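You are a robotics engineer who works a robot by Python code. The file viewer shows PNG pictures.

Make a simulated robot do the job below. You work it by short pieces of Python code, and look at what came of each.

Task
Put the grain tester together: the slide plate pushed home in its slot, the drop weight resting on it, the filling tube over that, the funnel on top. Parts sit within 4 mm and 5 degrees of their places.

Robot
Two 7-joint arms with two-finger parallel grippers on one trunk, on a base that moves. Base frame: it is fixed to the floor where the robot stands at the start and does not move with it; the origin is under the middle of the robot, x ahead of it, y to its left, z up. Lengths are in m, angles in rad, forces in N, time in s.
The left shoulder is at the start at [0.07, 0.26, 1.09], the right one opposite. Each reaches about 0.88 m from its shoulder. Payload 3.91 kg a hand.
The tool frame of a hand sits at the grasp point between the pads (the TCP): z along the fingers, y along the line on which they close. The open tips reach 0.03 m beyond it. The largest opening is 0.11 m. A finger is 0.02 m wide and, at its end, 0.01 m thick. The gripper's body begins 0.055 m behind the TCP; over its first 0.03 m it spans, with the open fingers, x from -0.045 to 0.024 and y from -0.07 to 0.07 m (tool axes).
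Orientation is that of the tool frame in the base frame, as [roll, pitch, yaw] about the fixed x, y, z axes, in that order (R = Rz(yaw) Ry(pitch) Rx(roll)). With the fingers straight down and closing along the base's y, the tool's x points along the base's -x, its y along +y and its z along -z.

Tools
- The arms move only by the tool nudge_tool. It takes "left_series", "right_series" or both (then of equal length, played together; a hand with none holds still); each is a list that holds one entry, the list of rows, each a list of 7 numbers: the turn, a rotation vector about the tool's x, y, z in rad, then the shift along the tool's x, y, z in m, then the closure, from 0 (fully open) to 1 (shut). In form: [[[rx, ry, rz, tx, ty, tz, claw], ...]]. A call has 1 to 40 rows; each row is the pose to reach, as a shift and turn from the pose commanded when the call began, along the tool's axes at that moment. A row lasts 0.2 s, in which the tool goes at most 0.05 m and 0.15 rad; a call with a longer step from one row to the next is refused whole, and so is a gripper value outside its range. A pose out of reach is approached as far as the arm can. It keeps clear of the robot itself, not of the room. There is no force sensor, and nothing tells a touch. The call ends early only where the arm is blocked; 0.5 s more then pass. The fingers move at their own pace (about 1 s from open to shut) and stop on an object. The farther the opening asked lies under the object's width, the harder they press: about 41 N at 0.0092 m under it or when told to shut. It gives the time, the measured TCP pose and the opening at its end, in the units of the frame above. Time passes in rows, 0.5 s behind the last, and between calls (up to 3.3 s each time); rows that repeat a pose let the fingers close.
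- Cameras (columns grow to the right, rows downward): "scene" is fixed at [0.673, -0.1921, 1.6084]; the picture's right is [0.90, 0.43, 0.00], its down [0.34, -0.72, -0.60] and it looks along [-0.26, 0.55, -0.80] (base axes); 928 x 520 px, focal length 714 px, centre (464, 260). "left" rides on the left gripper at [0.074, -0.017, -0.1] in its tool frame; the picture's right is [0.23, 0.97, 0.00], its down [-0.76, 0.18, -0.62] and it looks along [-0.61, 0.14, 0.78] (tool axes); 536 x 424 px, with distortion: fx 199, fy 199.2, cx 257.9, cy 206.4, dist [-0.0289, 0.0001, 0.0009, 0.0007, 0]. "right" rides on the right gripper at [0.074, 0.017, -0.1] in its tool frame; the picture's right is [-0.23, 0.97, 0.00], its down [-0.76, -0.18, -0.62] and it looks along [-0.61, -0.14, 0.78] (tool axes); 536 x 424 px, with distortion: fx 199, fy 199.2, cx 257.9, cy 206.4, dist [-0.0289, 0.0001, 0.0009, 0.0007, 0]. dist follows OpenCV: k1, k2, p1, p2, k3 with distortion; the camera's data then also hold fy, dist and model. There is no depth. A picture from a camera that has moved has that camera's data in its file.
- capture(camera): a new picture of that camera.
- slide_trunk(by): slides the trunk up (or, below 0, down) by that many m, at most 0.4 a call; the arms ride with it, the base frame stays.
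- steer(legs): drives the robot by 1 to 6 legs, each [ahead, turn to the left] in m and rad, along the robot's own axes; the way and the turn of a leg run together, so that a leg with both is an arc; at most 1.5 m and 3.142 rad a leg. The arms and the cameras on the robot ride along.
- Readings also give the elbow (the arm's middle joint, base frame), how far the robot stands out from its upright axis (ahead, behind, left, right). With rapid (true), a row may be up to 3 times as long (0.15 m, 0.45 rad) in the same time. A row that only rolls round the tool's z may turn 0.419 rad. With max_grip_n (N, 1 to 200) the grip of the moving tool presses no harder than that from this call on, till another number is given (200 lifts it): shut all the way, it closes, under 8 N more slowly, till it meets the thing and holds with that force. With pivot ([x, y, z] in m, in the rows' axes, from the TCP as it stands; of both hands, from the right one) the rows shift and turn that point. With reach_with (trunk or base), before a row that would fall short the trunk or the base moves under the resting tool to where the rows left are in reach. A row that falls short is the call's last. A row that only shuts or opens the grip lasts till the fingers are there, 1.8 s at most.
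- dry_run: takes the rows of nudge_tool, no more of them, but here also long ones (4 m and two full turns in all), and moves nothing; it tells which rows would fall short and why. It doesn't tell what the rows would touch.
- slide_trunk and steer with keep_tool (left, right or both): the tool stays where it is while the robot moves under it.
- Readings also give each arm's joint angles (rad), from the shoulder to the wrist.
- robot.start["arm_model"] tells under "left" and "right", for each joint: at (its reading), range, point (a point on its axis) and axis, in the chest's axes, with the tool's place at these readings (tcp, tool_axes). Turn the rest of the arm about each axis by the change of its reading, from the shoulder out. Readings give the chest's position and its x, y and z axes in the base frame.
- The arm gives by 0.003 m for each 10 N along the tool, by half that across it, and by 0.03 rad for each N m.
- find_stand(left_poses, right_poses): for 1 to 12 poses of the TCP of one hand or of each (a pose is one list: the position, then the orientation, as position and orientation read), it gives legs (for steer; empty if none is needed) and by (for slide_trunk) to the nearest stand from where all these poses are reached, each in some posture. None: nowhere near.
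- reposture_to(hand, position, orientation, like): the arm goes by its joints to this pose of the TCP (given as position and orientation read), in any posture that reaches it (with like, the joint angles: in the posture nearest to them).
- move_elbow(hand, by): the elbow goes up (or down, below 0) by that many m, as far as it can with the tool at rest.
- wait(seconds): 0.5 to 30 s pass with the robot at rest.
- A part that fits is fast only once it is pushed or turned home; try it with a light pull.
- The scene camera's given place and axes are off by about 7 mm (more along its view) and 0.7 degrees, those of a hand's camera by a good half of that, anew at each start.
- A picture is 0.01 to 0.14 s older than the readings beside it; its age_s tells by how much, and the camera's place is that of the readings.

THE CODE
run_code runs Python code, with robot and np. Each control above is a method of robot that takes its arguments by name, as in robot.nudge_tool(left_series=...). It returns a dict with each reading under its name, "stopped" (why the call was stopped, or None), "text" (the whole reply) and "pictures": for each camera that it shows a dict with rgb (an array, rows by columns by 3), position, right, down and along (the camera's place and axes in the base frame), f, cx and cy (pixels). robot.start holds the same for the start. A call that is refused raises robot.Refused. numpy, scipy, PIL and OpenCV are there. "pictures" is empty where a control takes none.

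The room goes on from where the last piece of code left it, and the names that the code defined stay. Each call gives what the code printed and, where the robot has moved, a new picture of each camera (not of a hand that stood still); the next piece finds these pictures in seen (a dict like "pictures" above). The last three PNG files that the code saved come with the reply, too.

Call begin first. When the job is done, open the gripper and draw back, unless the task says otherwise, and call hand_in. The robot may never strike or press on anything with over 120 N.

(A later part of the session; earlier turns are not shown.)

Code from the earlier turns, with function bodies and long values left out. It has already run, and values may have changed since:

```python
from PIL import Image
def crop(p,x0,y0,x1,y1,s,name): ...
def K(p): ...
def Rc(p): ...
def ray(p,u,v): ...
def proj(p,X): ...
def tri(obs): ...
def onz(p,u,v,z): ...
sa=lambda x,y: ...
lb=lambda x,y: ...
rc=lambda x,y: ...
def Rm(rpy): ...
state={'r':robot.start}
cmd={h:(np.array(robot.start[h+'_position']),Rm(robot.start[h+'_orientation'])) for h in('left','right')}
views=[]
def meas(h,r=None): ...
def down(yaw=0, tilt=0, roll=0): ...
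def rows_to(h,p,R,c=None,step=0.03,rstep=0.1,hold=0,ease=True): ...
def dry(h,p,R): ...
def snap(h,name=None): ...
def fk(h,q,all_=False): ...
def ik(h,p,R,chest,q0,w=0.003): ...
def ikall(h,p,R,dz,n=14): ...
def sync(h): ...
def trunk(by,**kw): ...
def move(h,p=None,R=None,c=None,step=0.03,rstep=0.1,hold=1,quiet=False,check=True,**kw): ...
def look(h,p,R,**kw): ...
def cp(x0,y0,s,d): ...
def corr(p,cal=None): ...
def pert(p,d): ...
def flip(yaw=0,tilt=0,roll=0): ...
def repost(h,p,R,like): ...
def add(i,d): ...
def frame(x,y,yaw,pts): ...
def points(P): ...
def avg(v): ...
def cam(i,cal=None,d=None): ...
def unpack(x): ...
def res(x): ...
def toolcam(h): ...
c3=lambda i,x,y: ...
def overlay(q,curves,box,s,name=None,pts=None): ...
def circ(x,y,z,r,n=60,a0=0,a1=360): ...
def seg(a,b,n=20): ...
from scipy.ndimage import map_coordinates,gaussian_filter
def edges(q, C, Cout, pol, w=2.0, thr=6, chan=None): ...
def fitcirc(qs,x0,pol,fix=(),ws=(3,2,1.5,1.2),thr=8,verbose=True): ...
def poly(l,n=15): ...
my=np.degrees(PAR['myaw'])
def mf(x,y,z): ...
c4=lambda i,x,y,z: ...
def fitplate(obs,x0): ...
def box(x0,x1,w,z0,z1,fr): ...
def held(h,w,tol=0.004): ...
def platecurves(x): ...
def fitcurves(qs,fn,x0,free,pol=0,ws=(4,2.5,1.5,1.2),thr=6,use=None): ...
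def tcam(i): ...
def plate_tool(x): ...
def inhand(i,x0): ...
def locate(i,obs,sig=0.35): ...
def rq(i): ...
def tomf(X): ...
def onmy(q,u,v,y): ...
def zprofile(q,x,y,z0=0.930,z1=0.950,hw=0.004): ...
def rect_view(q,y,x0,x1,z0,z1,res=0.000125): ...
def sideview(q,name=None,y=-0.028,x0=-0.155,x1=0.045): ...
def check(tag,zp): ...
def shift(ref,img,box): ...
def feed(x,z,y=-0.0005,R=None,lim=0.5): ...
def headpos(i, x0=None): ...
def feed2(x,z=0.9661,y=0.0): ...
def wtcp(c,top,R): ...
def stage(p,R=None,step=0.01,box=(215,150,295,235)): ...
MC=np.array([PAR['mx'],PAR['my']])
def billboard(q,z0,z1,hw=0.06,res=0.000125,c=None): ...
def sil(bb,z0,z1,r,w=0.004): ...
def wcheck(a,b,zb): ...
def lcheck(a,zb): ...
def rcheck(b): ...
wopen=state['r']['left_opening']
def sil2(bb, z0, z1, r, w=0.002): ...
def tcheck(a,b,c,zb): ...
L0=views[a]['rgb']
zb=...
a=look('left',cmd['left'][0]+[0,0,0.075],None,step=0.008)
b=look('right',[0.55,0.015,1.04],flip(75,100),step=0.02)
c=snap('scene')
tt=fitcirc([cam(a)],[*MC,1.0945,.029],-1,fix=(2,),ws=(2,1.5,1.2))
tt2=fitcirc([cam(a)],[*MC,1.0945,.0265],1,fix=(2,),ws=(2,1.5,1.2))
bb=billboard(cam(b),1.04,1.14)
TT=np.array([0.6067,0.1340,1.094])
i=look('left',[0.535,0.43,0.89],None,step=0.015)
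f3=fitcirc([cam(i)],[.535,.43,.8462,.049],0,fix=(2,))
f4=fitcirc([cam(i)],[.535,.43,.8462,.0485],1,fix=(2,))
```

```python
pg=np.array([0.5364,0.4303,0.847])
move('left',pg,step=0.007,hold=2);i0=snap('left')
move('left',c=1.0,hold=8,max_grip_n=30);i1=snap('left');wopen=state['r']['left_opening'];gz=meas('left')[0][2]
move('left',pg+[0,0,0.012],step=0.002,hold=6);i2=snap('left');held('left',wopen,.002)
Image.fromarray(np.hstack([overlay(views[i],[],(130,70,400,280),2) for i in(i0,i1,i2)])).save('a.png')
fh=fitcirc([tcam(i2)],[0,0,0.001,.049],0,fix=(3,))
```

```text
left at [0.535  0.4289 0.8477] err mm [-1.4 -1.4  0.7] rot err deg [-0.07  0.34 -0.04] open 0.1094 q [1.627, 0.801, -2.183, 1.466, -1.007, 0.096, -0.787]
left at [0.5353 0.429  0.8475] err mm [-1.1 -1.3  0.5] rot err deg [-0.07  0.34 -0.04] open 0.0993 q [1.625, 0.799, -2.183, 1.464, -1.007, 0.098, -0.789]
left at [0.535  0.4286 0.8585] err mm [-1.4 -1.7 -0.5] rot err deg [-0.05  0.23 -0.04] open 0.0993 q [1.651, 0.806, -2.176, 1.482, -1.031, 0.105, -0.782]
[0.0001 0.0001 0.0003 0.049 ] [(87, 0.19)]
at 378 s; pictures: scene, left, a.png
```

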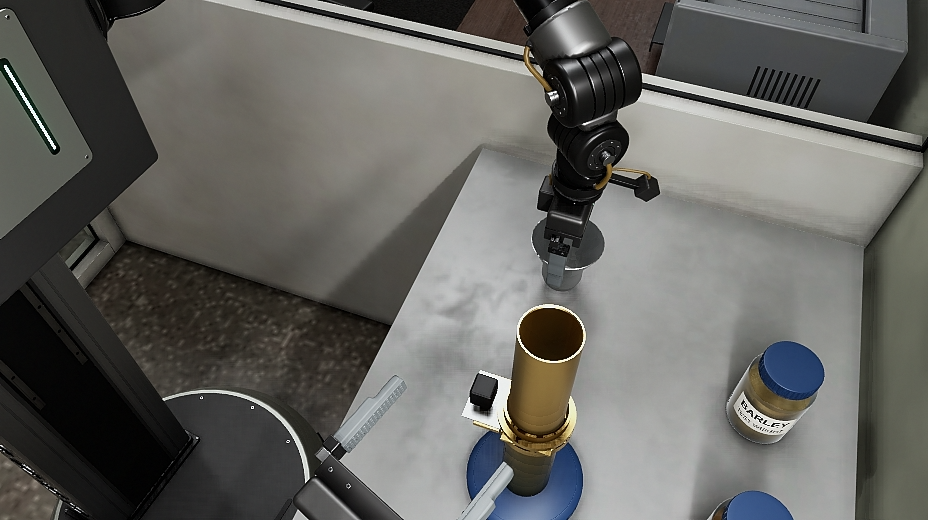

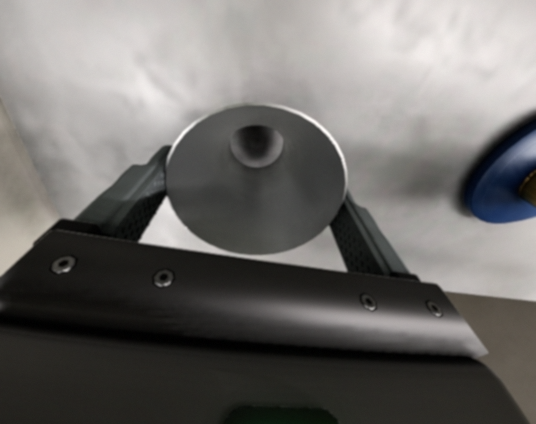

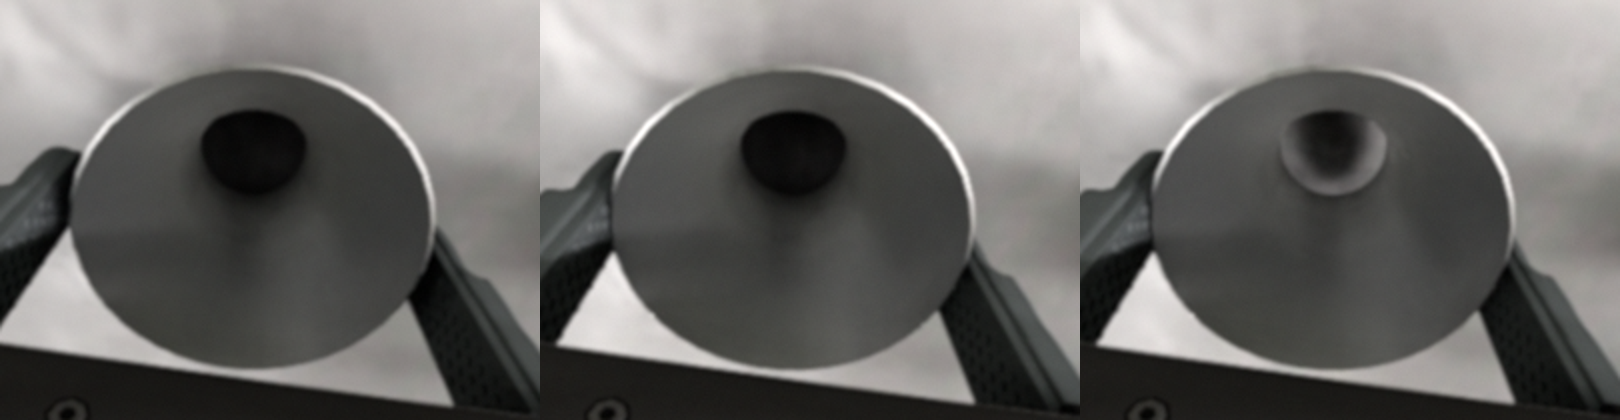

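```python
WREF=views[i2]['rgb'];FB=(215,110,300,180)
for p in([0.54,0.42,0.90],[0.56,0.38,1.0],[0.58,0.33,1.11],[0.59,0.28,1.20],[TT[0]+.001,TT[1]+.0004,1.20]): stage(p,box=FB,step=0.009)
a=look('left',[TT[0]+.001,TT[1]+.0004,1.186],None,step=0.003);b=snap('right');c=snap('scene')
fh=fitcirc([tcam(a)],[0,0,0.001,.049],0,fix=(3,))
bb=billboard(cam(b),1.06,1.17);Image.fromarray(bb[0]).save('a.png');print(bb[3])
crop(views[a],150,80,370,270,5,'b.png');crop(views[c],485,250,625,400,7,'c.png')
```

```text
no match
no match
no match
no match
[0.608 0.134 1.2  ] (array([0.83, 0.79], dtype=float32), 0.63)
left at [0.605  0.1335 1.1871] err mm [-2.7 -0.9  1.1] rot err deg [-0.05  0.23 -0.04] open 0.0993 q [2.211, 0.065, -2.211, 1.187, -1.292, 0.808, -0.445]
view 162
[ 0.0001 -0.     -0.0004  0.049 ] [(75, 0.25)]
[ 0.9574 -0.2887]
at 400 s; pictures: scene, left, a.png, b.png, c.png
```

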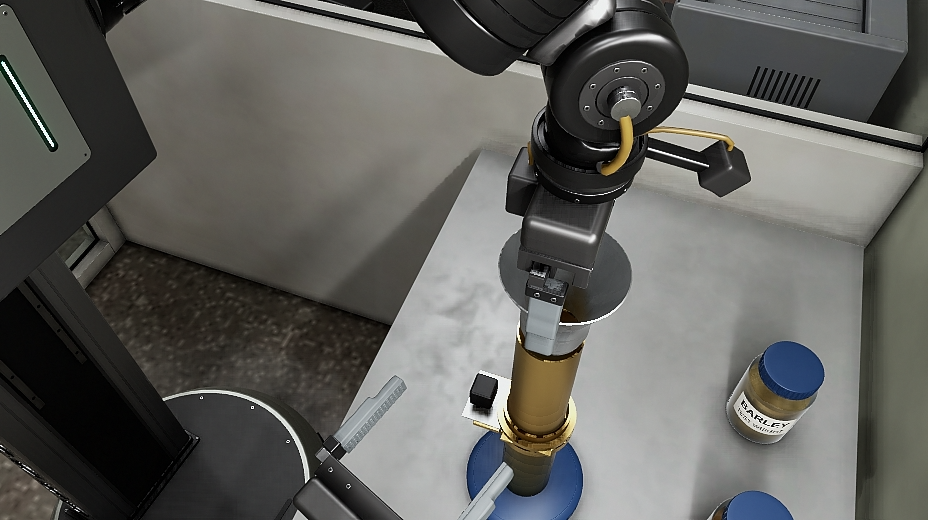

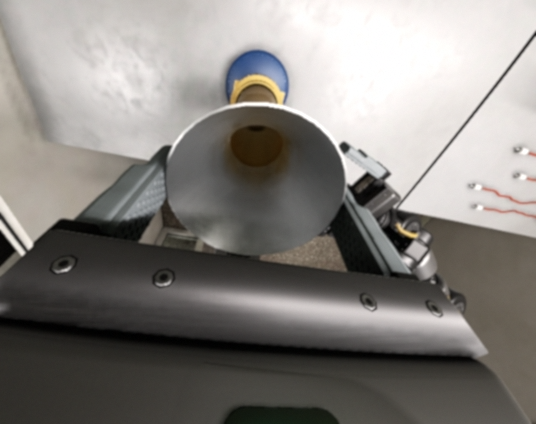

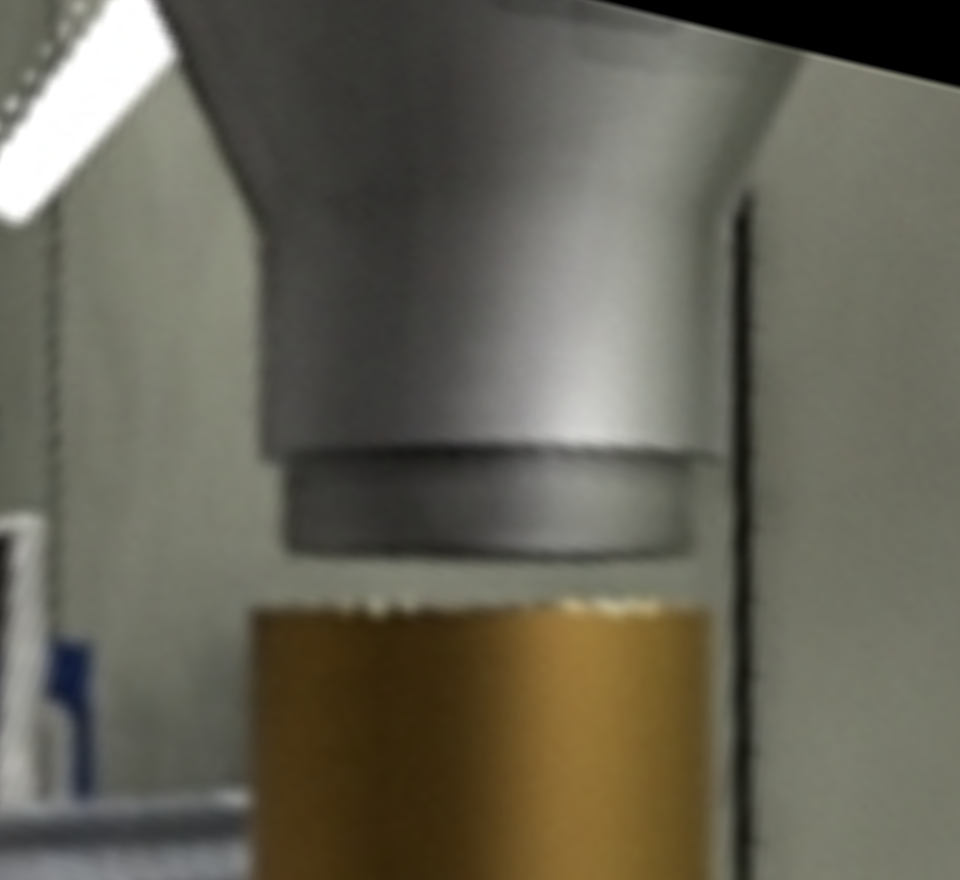

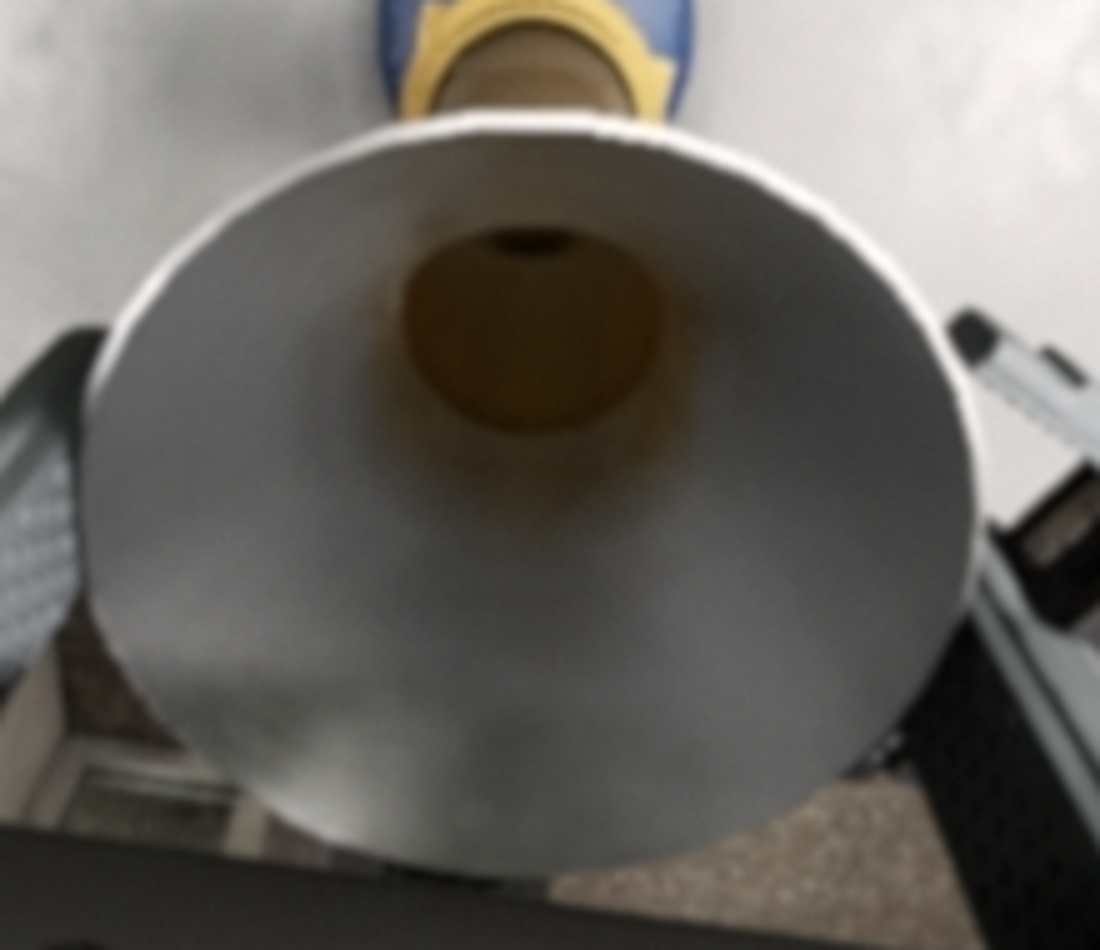

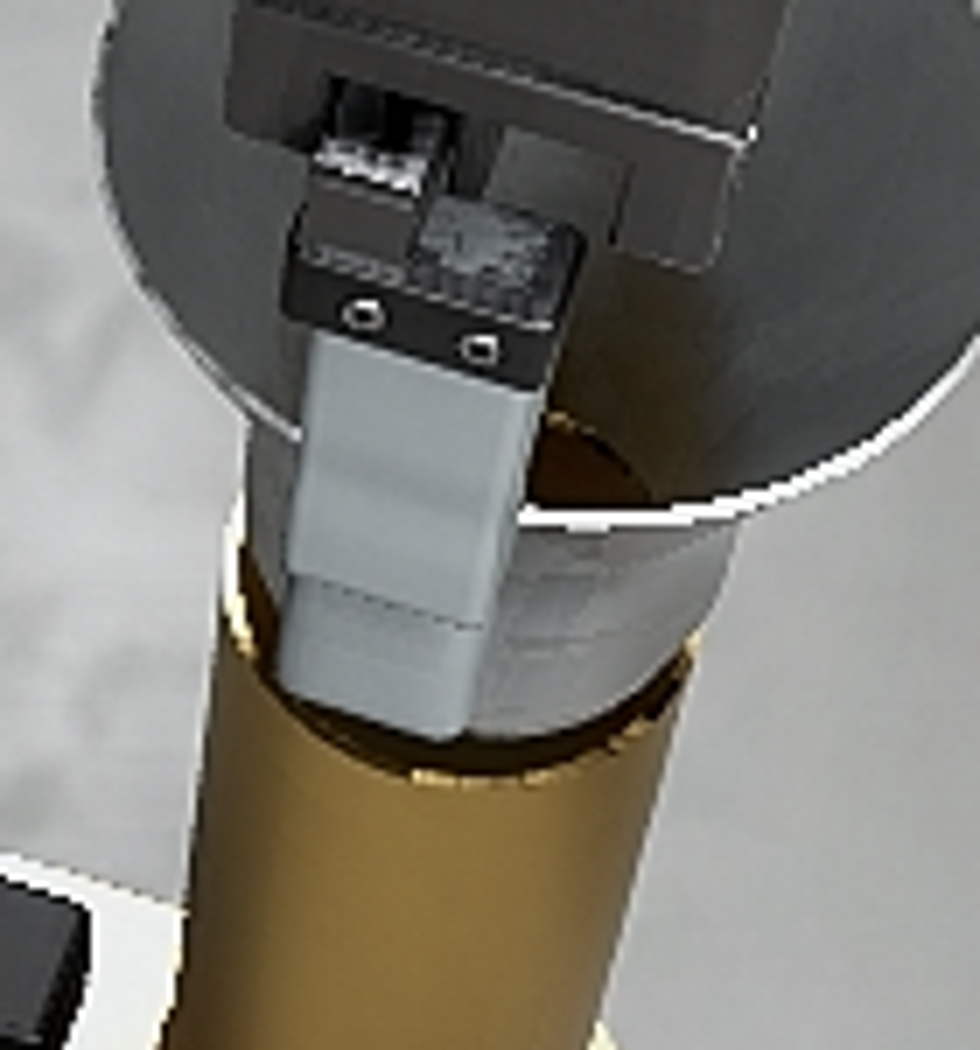

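```python
def fcheck(a,b,c,zs_):
    bb=billboard(cam(b),1.06,1.17);Image.fromarray(bb[0]).save('a.png')
    print('tube',sil(bb,1.08,1.09,.0286,.0012),'| spigot',sil(bb,zs_-.0105,zs_-.002,.0255,.002))
    q=cam(c)
    t=fitcirc([(q,235,350)],[TT[0],TT[1],1.094,.0288],0,fix=(2,3),ws=(2,1.5,1.2))
    n=fitcirc([(q,283,355)],[TT[0],TT[1],zs_,.0288],-1,fix=(2,3),ws=(2,1.5,1.2))
    rim=fitcirc([(q,285,400),(q,170,250)],[TT[0],TT[1],zs_+.073,.049],0,fix=(2,3),ws=(3,2,1.2))
    print('scene neck-tube',(n-t)[:2]*1000,'neck-TTs',(n-TS)[:2]*1000,'rim-TTs',(rim-TS)[:2]*1000)
    overlay(q,[circ(*TS),circ(*n),circ(*rim)],(490,240,640,380),7,'c.png')
    q=cam(a);so=fitcirc([(q,-55,65)],[*MC,.9566,.0303],1,fix=(2,3),ws=(2,1.5,1.2),verbose=False)
    rm=fitcirc([q],[TT[0],TT[1],zs_+.073,.049],0,fix=(3,),verbose=False);print('left rim',rm,'rim-socket',(rm-so)[:2]*1000)
sc_free=[j for j in range(len(views)) if views[j]['cam']=='scene'][-2]
q=corr(dict(seen['scene'],cam='scene'))
q=cam(150);so=fitcirc([(q,-55,65)],[*MC,.9566,.0303],1,fix=(2,3),ws=(2,1.5,1.2),verbose=False);print('tube top - socket (left cam)',(tt2-so)[:2]*1000,(tt-so)[:2]*1000)
TS=fitcirc([(cam(sc_free),200,380)],[TT[0],TT[1],1.094,.0288],-1,fix=(2,3),ws=(2,1.5,1.2))
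fcheck(a,b,c,1.1125)
```

```text
tube top - socket (left cam) [-0.4247 -0.1077] [-1.1611 -0.3125]
[0.6061 0.1349 1.094  0.0288] [(38, 0.44)]
tube ctr 0.06 r 28.81 (-28.7 28.9) | spigot ctr 1.00 r 25.75 (-24.7 26.8)
[0.6041 0.1342 1.094  0.0288] [(53, 0.09)]
[0.604  0.1295 1.1125 0.0288] [(88, 0.13)]
[0.6047 0.1341 1.1855 0.049 ] [(90, 0.2), (85, 0.22)]
scene neck-tube [-0.162 -4.763] neck-TTs [-2.1725 -5.4462] rim-TTs [-1.3841 -0.8015]
left rim [0.6056 0.1341 1.1868 0.049 ] rim-socket [-0.9126 -0.8818]
at 400 s; pictures: a.png, c.png
```

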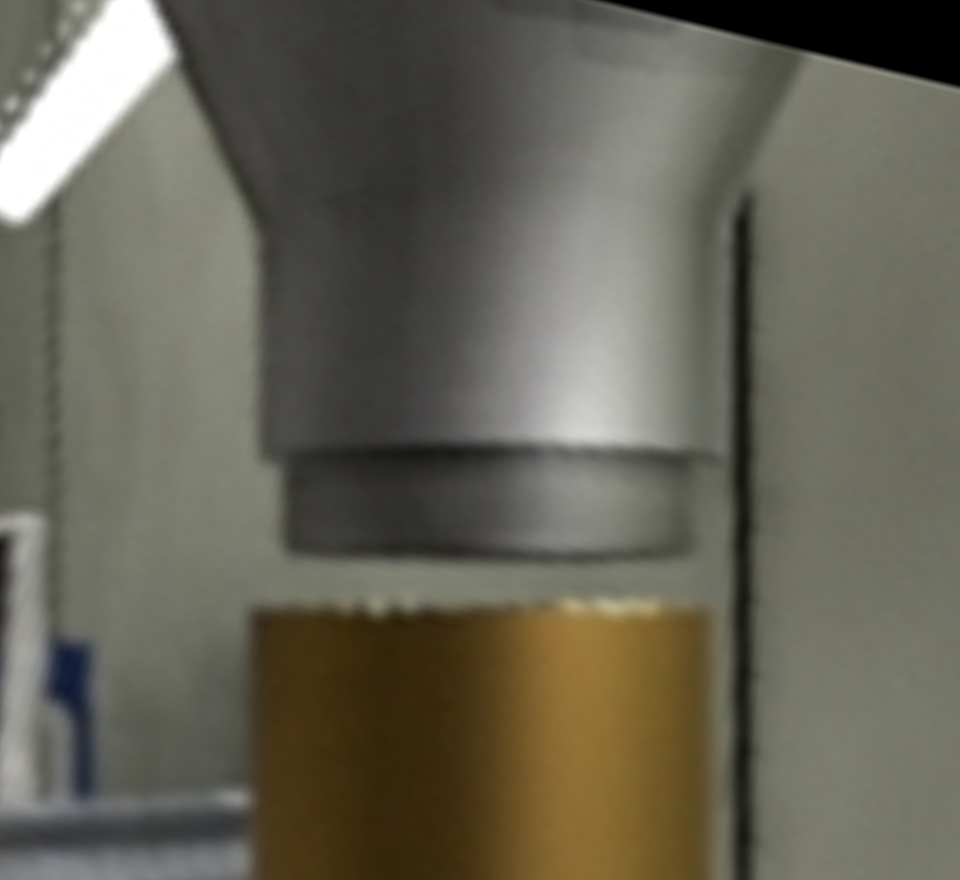

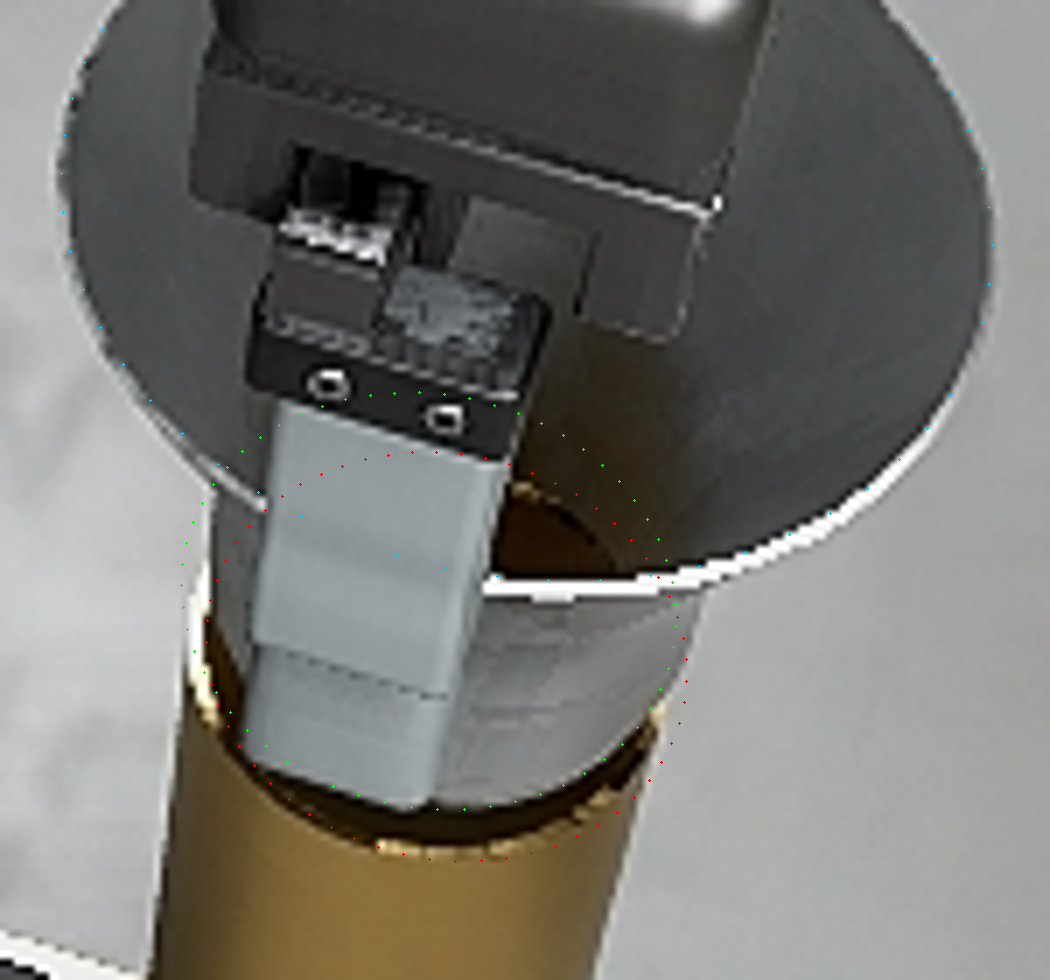

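```python
def fcheck(a,b,c):
    bb=billboard(cam(b),1.06,1.17);Image.fromarray(bb[0]).save('a.png')
    im,ss,zs,e=bb;pr=im[:,(ss>-0.0235)&(ss<-0.015)].astype(float).mean((1,2));g=np.gradient(gaussian_filter(pr,2))
    pr2=im[:,(ss>-0.005)&(ss<0.015)].astype(float).mean((1,2));g2=np.gradient(gaussian_filter(pr2,2));m=(zs>1.095)&(zs<1.116)
    zsh=zs[m][g2[m].argmin()];zsh=1.099+(zsh-1.099)*(1-0.0288/0.225);print('shoulder z',round(zsh,4))
    print('tube',sil(bb,1.08,1.09,.0286,.0012),'| spigot',sil(bb,max(1.0955,zsh-.0105),zsh-.002,.0255,.002))
    q=cam(c)
    t=fitcirc([(q,235,350)],[TT[0],TT[1],1.094,.0288],0,fix=(2,3),ws=(2,1.5,1.2),verbose=False)
    n=fitcirc([(q,280,335)],[TT[0],TT[1],zsh-.012,.0252],-1,fix=(0,2,3),ws=(2,1.5,1.2))
    print('scene spigot y - tube y',(n-TS)[1]*1000)
    overlay(q,[circ(*TS),circ(*n)],(500,290,610,380),9,'c.png')
    q=cam(a);so=fitcirc([(q,-55,65)],[*MC,.9566,.0303],1,fix=(2,3),ws=(2,1.5,1.2),verbose=False)
    rm=fitcirc([q],[TT[0],TT[1],zsh+.073,.049],0,fix=(3,),verbose=False);print('left rim-socket',(rm-so)[:2]*1000)
fcheck(a,b,c)
a=look('left',cmd['left'][0]+[-0.0005,0.0009,-0.004],None,step=0.001);b=snap('right');c=snap('scene')
fcheck(a,b,c)
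```

```text
shoulder z 1.1126
tube ctr 0.06 r 28.81 (-28.7 28.9) | spigot ctr 1.00 r 25.75 (-24.7 26.8)
[0.6067 0.1352 1.1006 0.0252] [(87, 0.29)]
scene spigot y - tube y 0.2972089842848691
left rim-socket [-0.9111 -0.8818]
left at [0.6067 0.1351 1.1818] err mm [-0.5 -0.2 -0.2] rot err deg [-0.05  0.23 -0.04] open 0.0993 q [2.204, 0.073, -2.206, 1.199, -1.288, 0.796, -0.436]
view 165
shoulder z 1.1083
tube ctr 0.06 r 28.81 (-28.7 28.9) | spigot ctr 0.44 r 25.69 (-25.2 26.1)
[0.6067 0.1352 1.0963 0.0252] [(7, 0.23)]
scene spigot y - tube y 0.303219704621549
left rim-socket [-0.9491  1.1862]
at 403 s; pictures: scene, left, a.png, c.png
```

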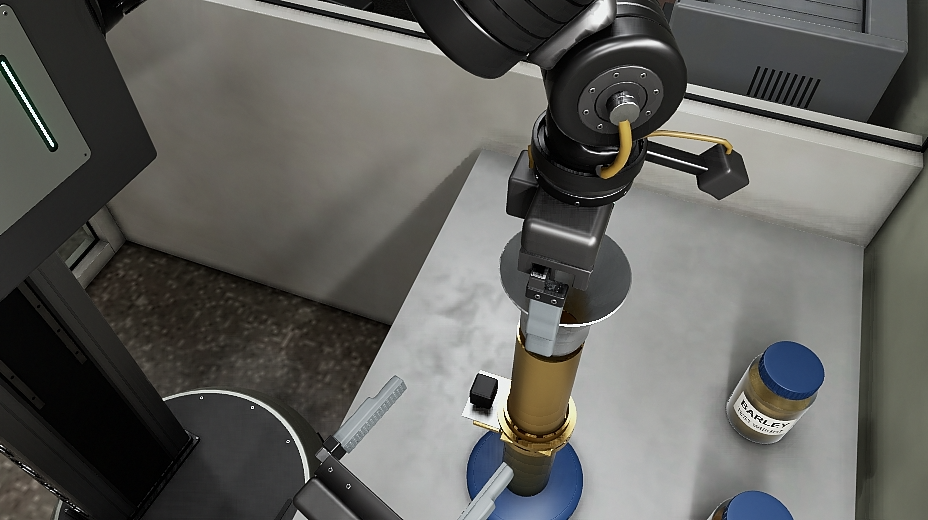

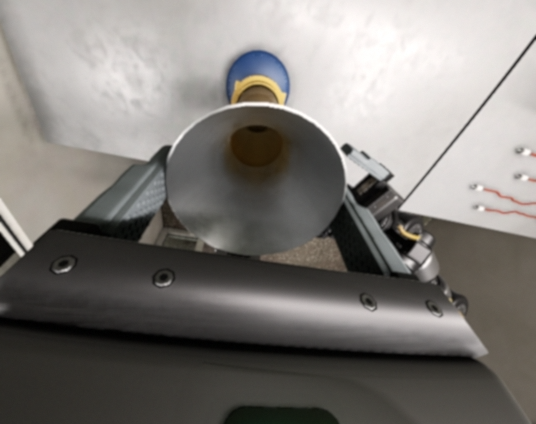

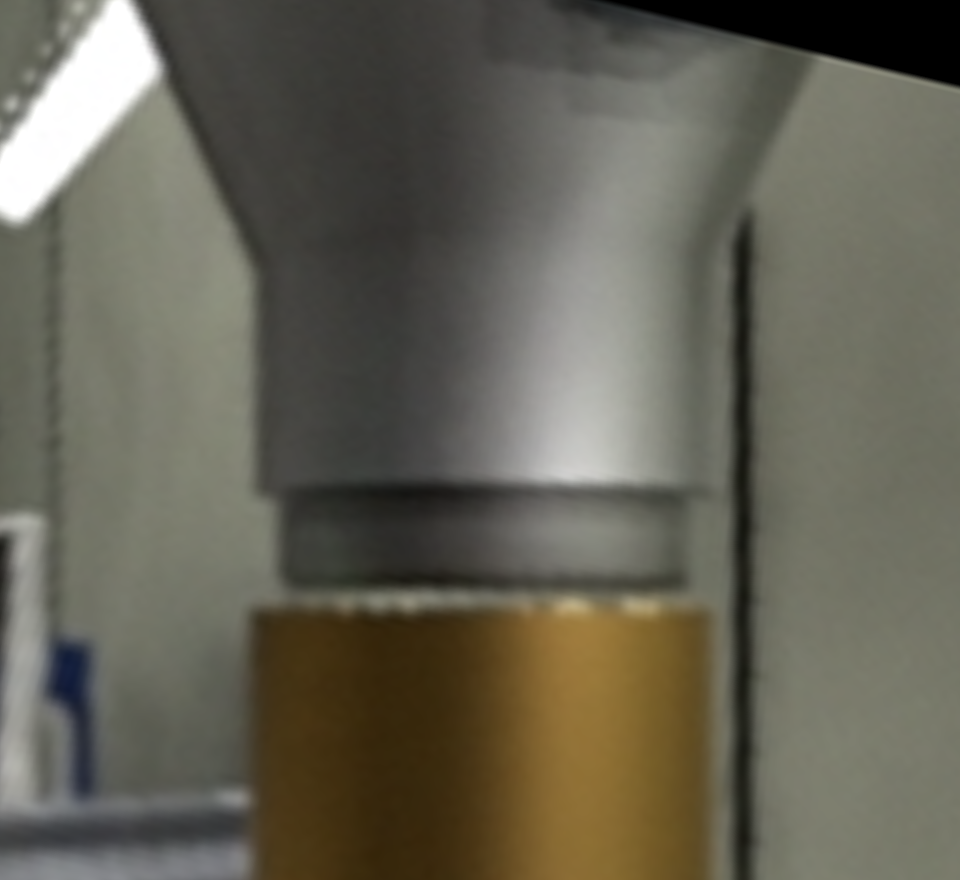

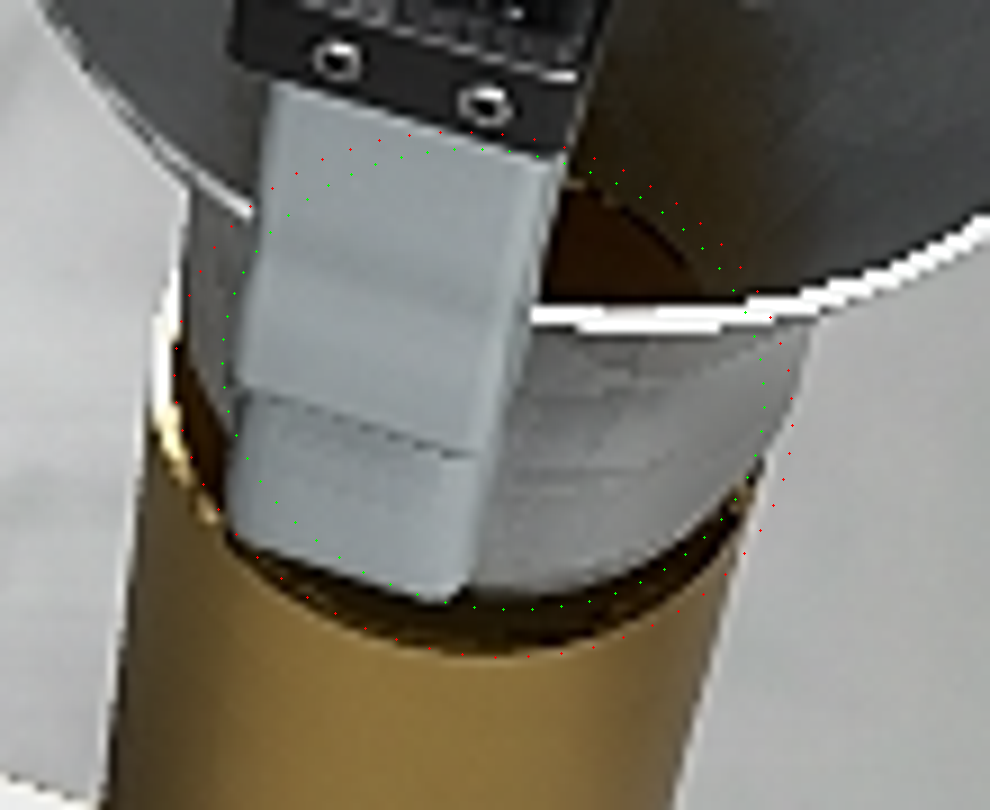

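```python
def lat(b,zsh,name=None):
    bb=billboard(cam(b),1.06,1.17)
    if name: Image.fromarray(bb[0]).save(name)
    print(bb[3],'tube',sil(bb,1.08,1.09,.0286,.003),'| spigot',sil(bb,max(1.0955,zsh-.0105),zsh-.002,.0255,.003),'| neck',sil(bb,zsh+.003,zsh+.022,.0288,.003))
move('right',[0.52,0.04,1.04],flip(50,100),step=0.015)
b2=look('right',[0.52,0.085,1.04],flip(28,100),step=0.012)
lat(b2,1.1083,'a.png')
```

```text
right at [0.5213 0.0395 1.0414] err mm [ 1.3 -0.5  1.4] rot err deg [-0.23 -0.12  0.38] open 0.1101 q [0.709, 0.438, -1.356, 1.972, 0.433, -0.295, -2.498]
right at [0.5209 0.0849 1.0397] err mm [ 0.9 -0.1 -0.3] rot err deg [-0.36 -0.2   0.59] open 0.1101 q [0.627, 0.112, -1.468, 1.88, 1.014, -0.499, -3.018]
view 168
[ 0.5487 -0.836 ] tube ctr -0.06 r 28.94 (-29.0 28.9) | spigot ctr -1.25 r 25.38 (-26.6 24.1) | neck ctr -0.69 r 28.94 (-29.6 28.3)
at 407 s; pictures: scene, right, a.png
```

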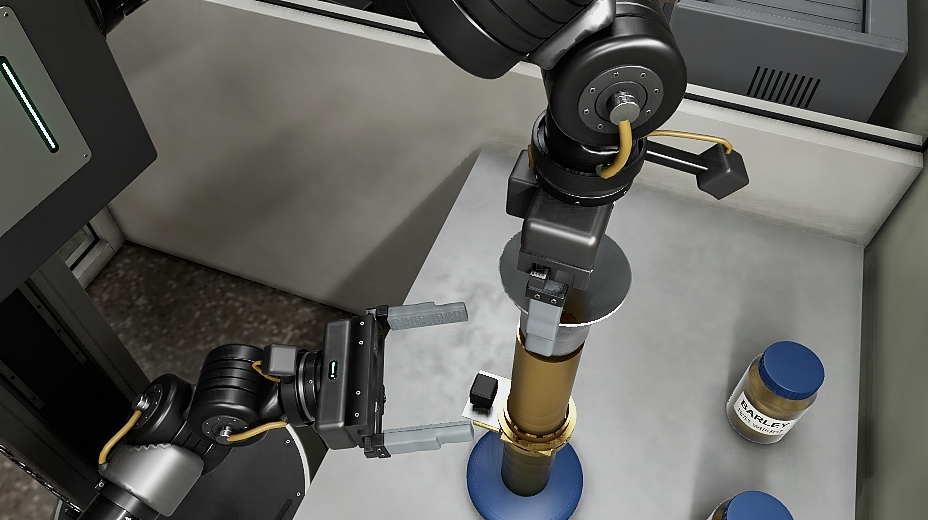

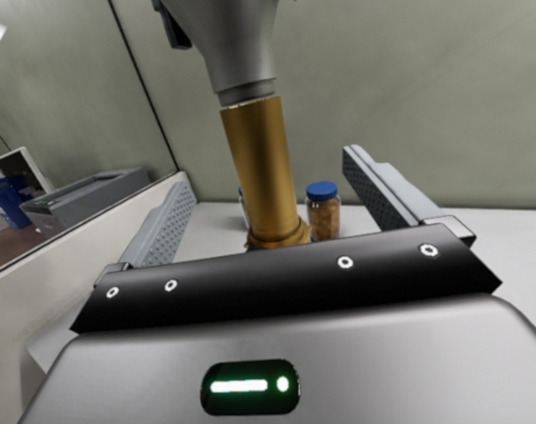

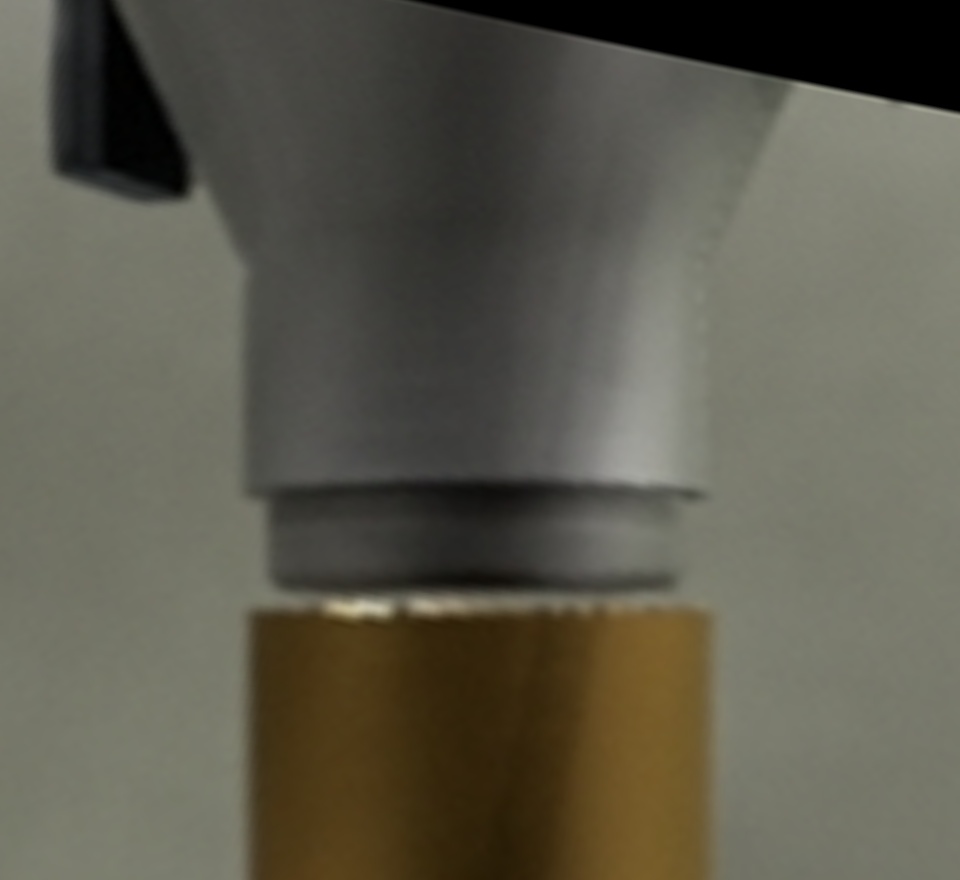

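```python
a=look('left',cmd['left'][0]+[-0.0008,-0.0013,-0.0005],None,step=0.0006);b=snap('right');c=snap('scene')
lat(b,1.1078,'a.png')
q=cam(a);so=fitcirc([(q,-55,65)],[*MC,.9566,.0303],1,fix=(2,3),ws=(2,1.5,1.2),verbose=False)
rm=fitcirc([q],[TT[0],TT[1],1.181,.049],0,fix=(3,),verbose=False);print('left rim-socket',(rm-so)[:2]*1000)
cprev=[j for j in range(len(views)) if views[j]['cam']=='scene'][-2]
print('scene finger shift px',shift(views[cprev]['rgb'],views[c]['rgb'],(524,280,570,345)), proj(cam(c),[[.6,.09,1.18],[.601,.09,1.18],[.6,.091,1.18],[.6,.09,1.181]])-proj(cam(c),[.6,.09,1.18]))
```

```text
left at [0.6035 0.134  1.1825] err mm [-2.9 -0.   1. ] rot err deg [-0.05  0.23 -0.04] open 0.0993 q [2.208, 0.072, -2.203, 1.201, -1.29, 0.798, -0.435]
view 169
[ 0.5488 -0.8359] tube ctr -0.12 r 28.88 (-29.0 28.8) | spigot ctr 0.38 r 26.13 (-25.7 26.5) | neck ctr -1.31 r 27.56 (-28.9 26.3)
left rim-socket [-0.609 -0.249]
scene finger shift px (array([-2.78,  1.34], dtype=float32), 0.984) [[ 0.      0.    ]
 [ 1.2951  0.5233]
 [ 0.5401 -1.0461]
 [ 0.1241 -0.7786]]
at 409 s; pictures: scene, a.png
```

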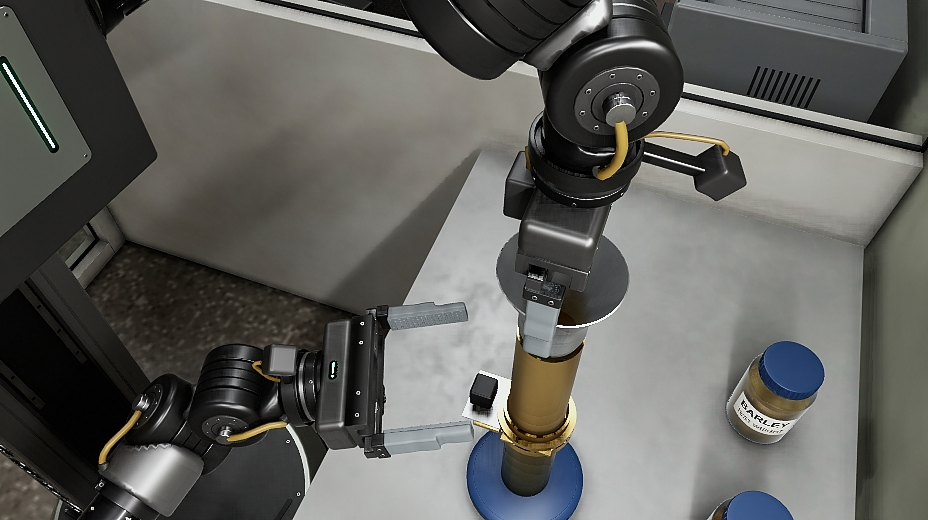

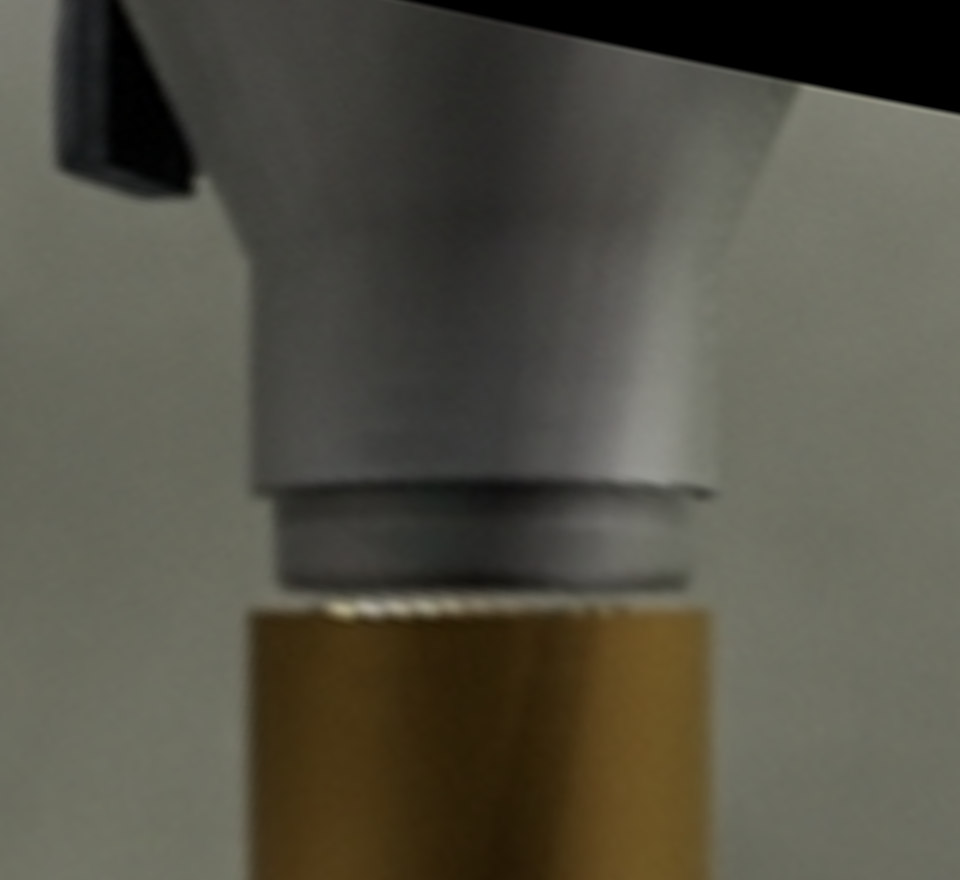

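```python
def shoulder(b):
    q=cam(b);bb=billboard(q,1.06,1.17);im,ss,zs,e=bb
    pr2=im[:,(ss>0.008)&(ss<0.02)].astype(float).mean((1,2));g2=np.gradient(gaussian_filter(pr2,2));m=(zs>1.092)&(zs<1.116)
    z=zs[m][g2[m].argmin()];return 1.099+(z-1.099)*0.89,bb[0]
L0=views[a]['rgb'];zs_=shoulder(b)[0];print(zs_);ims=[]
for k,dz in enumerate((0.002,0.002,0.003,0.003,0.003)):
    move('left',cmd['left'][0]+[0.0002*(k==0),0.0002*(k==0),-dz],step=0.001,hold=2);zs_-=dz;held('left',wopen,.002)
    b=snap('right');z,im=shoulder(b);ims.append(im[400:700]);print('  aimed',round(zs_,4),'seen',round(z,4))
    if z-zs_>0.0018: print('held up');break
Image.fromarray(np.vstack(ims[-4:])).save('a.png')
```

```text
1.1086787500000297
left at [0.6053 0.1338 1.1803] err mm [-1.3 -0.4  0.8] rot err deg [-0.05  0.23 -0.04] open 0.0993 q [2.204, 0.075, -2.201, 1.204, -1.288, 0.791, -0.431]
  aimed 1.1067 seen 1.1061
left at [0.6051 0.1339 1.1782] err mm [-1.5 -0.3  0.7] rot err deg [-0.05  0.23 -0.04] open 0.0993 q [2.201, 0.077, -2.197, 1.211, -1.286, 0.785, -0.426]
  aimed 1.1047 seen 1.1042
left at [0.6055 0.1343 1.1748] err mm [-1.1  0.1  0.3] rot err deg [-0.05  0.23 -0.04] open 0.0993 q [2.196, 0.077, -2.197, 1.21, -1.283, 0.78, -0.424]
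  aimed 1.1017 seen 1.1014
left at [0.6052 0.1341 1.171 ] err mm [-1.4 -0.1 -0.5] rot err deg [-0.05  0.23 -0.04] open 0.0993 q [2.189, 0.082, -2.192, 1.218, -1.279, 0.77, -0.415]
  aimed 1.0987 seen 1.0973
left at [0.6043 0.1342 1.169 ] err mm [-2.3 -0.   0.5] rot err deg [-0.05  0.23 -0.04] open 0.0993 q [2.185, 0.086, -2.189, 1.225, -1.276, 0.761, -0.41]
  aimed 1.0957 seen 1.095
at 417 s; pictures: scene, left, a.png
```

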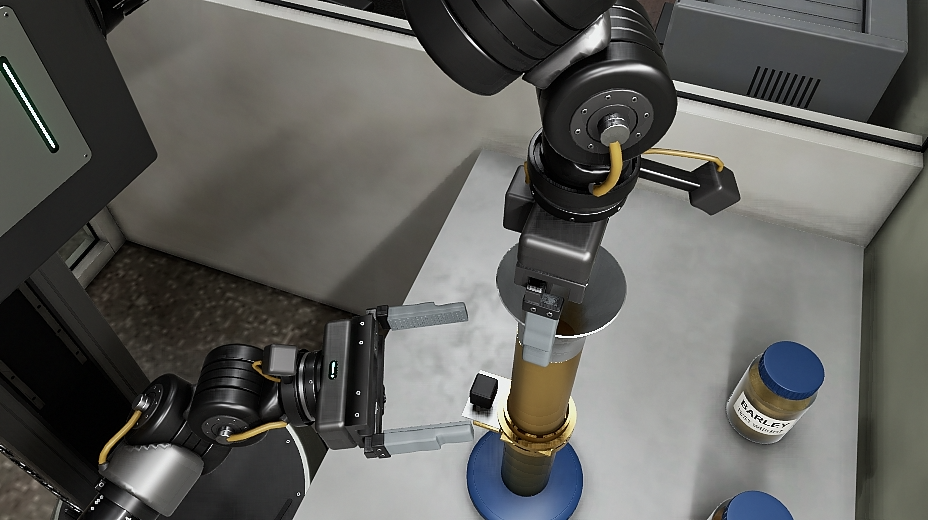

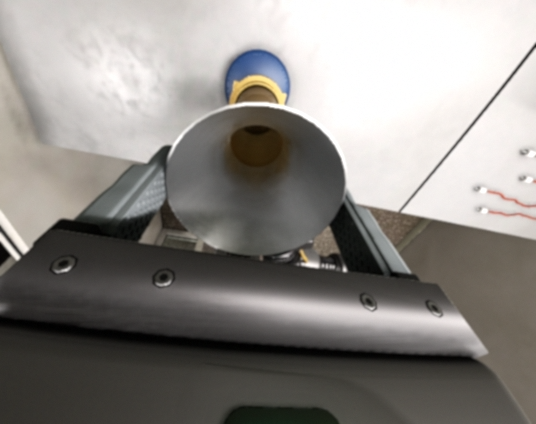

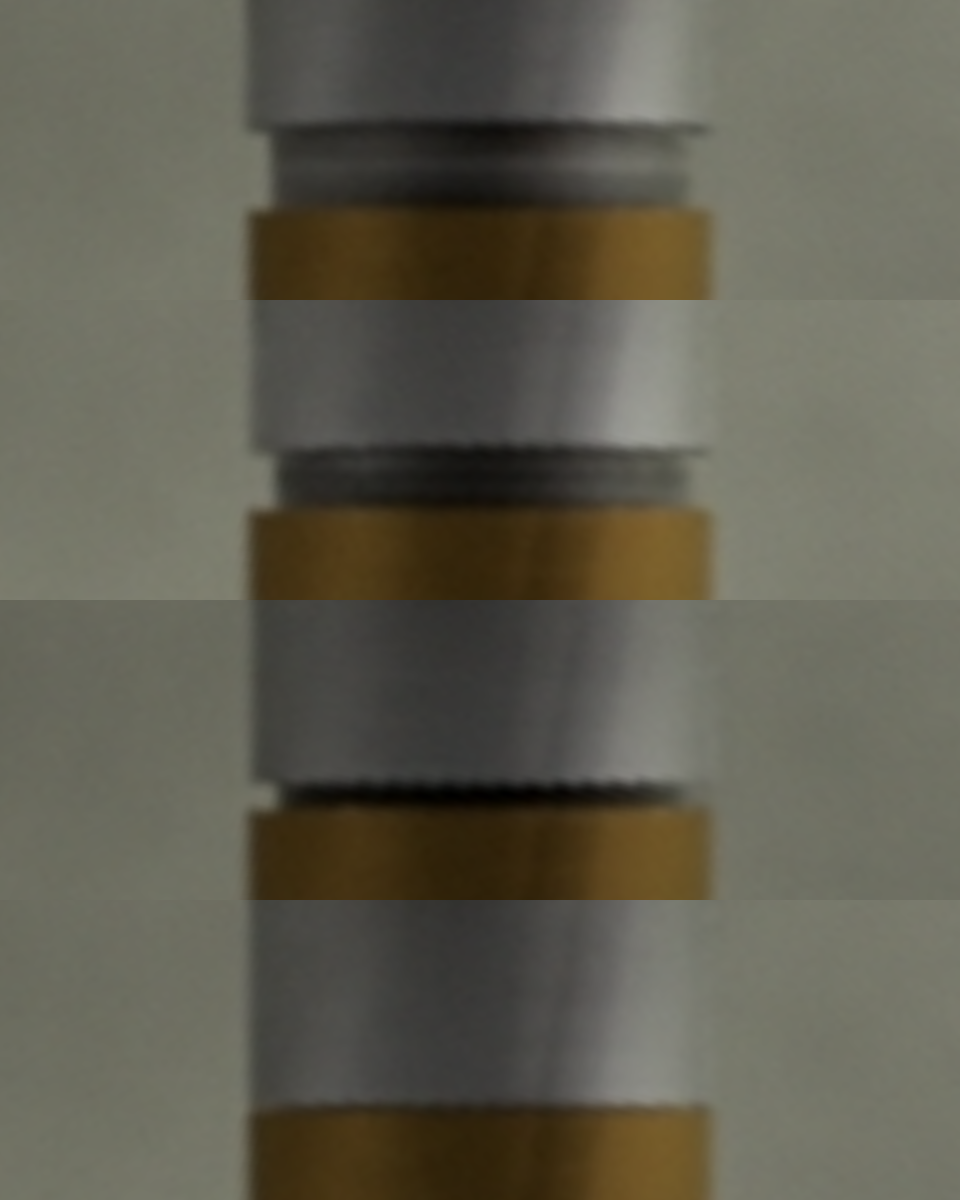

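```python
move('left',cmd['left'][0]-[0,0,0.0007],step=0.001,hold=2)
move('left',c=0.0,hold=6)
print(state['r']['left_opening'])
move('left',cmd['left'][0]+[0,0,0.03],step=0.004,hold=1)
a=look('left',cmd['left'][0]+[-0.003,0,0.028],None,step=0.005);b=snap('right')
q=cam(a);so=fitcirc([(q,-55,65)],[*MC,.9566,.0303],1,fix=(2,3),ws=(2,1.5,1.2),verbose=False)
rm=fitcirc([q],[TT[0],TT[1],1.168,.049],0,fix=(3,));print('rim-socket',(rm-so)[:2]*1000)
move('left',[0.53,0.30,1.225],step=0.015)
move('left',[0.48,0.36,1.15],step=0.02)
b2=look('right',[0.47,0.0,1.06],flip(45,100),step=0.015)
Image.fromarray(billboard(cam(b2),0.90,1.20,hw=0.1,res=0.00025)[0]).save('a.png')
```

```text
left at [0.6044 0.1341 1.169 ] err mm [-2.2 -0.1  1.2] rot err deg [-0.04  0.11 -0.04] open 0.0993 q [2.185, 0.086, -2.185, 1.229, -1.276, 0.759, -0.407]
left at [0.6046 0.1341 1.1688] err mm [-2.  -0.1  1. ] rot err deg [-0.05  0.23 -0.04] open 0.11 q [2.183, 0.086, -2.187, 1.227, -1.276, 0.759, -0.408]
0.11
left at [0.6029 0.1335 1.1984] err mm [-3.7 -0.7  0.6] rot err deg [-0.04  0.11 -0.04] open 0.11 q [2.232, 0.054, -2.22, 1.166, -1.312, 0.838, -0.469]
left at [0.6006 0.1345 1.2265] err mm [-3.   0.3  0.7] rot err deg [-0.05  0.23 -0.04] open 0.11 q [2.307, 0.017, -2.32, 1.157, -1.253, 0.955, -0.464]
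view 177
[0.6041 0.134  1.1679 0.049 ] [(87, 0.23)]
rim-socket [-3.5605 -1.6576]
left at [0.5291 0.2992 1.2257] err mm [-0.9 -0.8  0.7] rot err deg [-0.05  0.23 -0.04] open 0.11 q [2.475, 0.471, -2.335, 1.632, -1.276, 0.763, -0.506]
left at [0.4786 0.3599 1.1518] err mm [-1.4 -0.1  1.8] rot err deg [-0.04  0.11 -0.04] open 0.11 q [2.457, 0.723, -2.356, 1.923, -1.239, 0.546, -0.435]
right at [ 0.4706 -0.0015  1.0608] err mm [ 0.6 -1.5  0.8] rot err deg [-0.11 -0.05  0.52] open 0.1101 q [0.74, 0.529, -1.56, 2.222, 0.754, -0.44, -2.691]
view 179
at 435 s; pictures: scene, right, left, a.png
```

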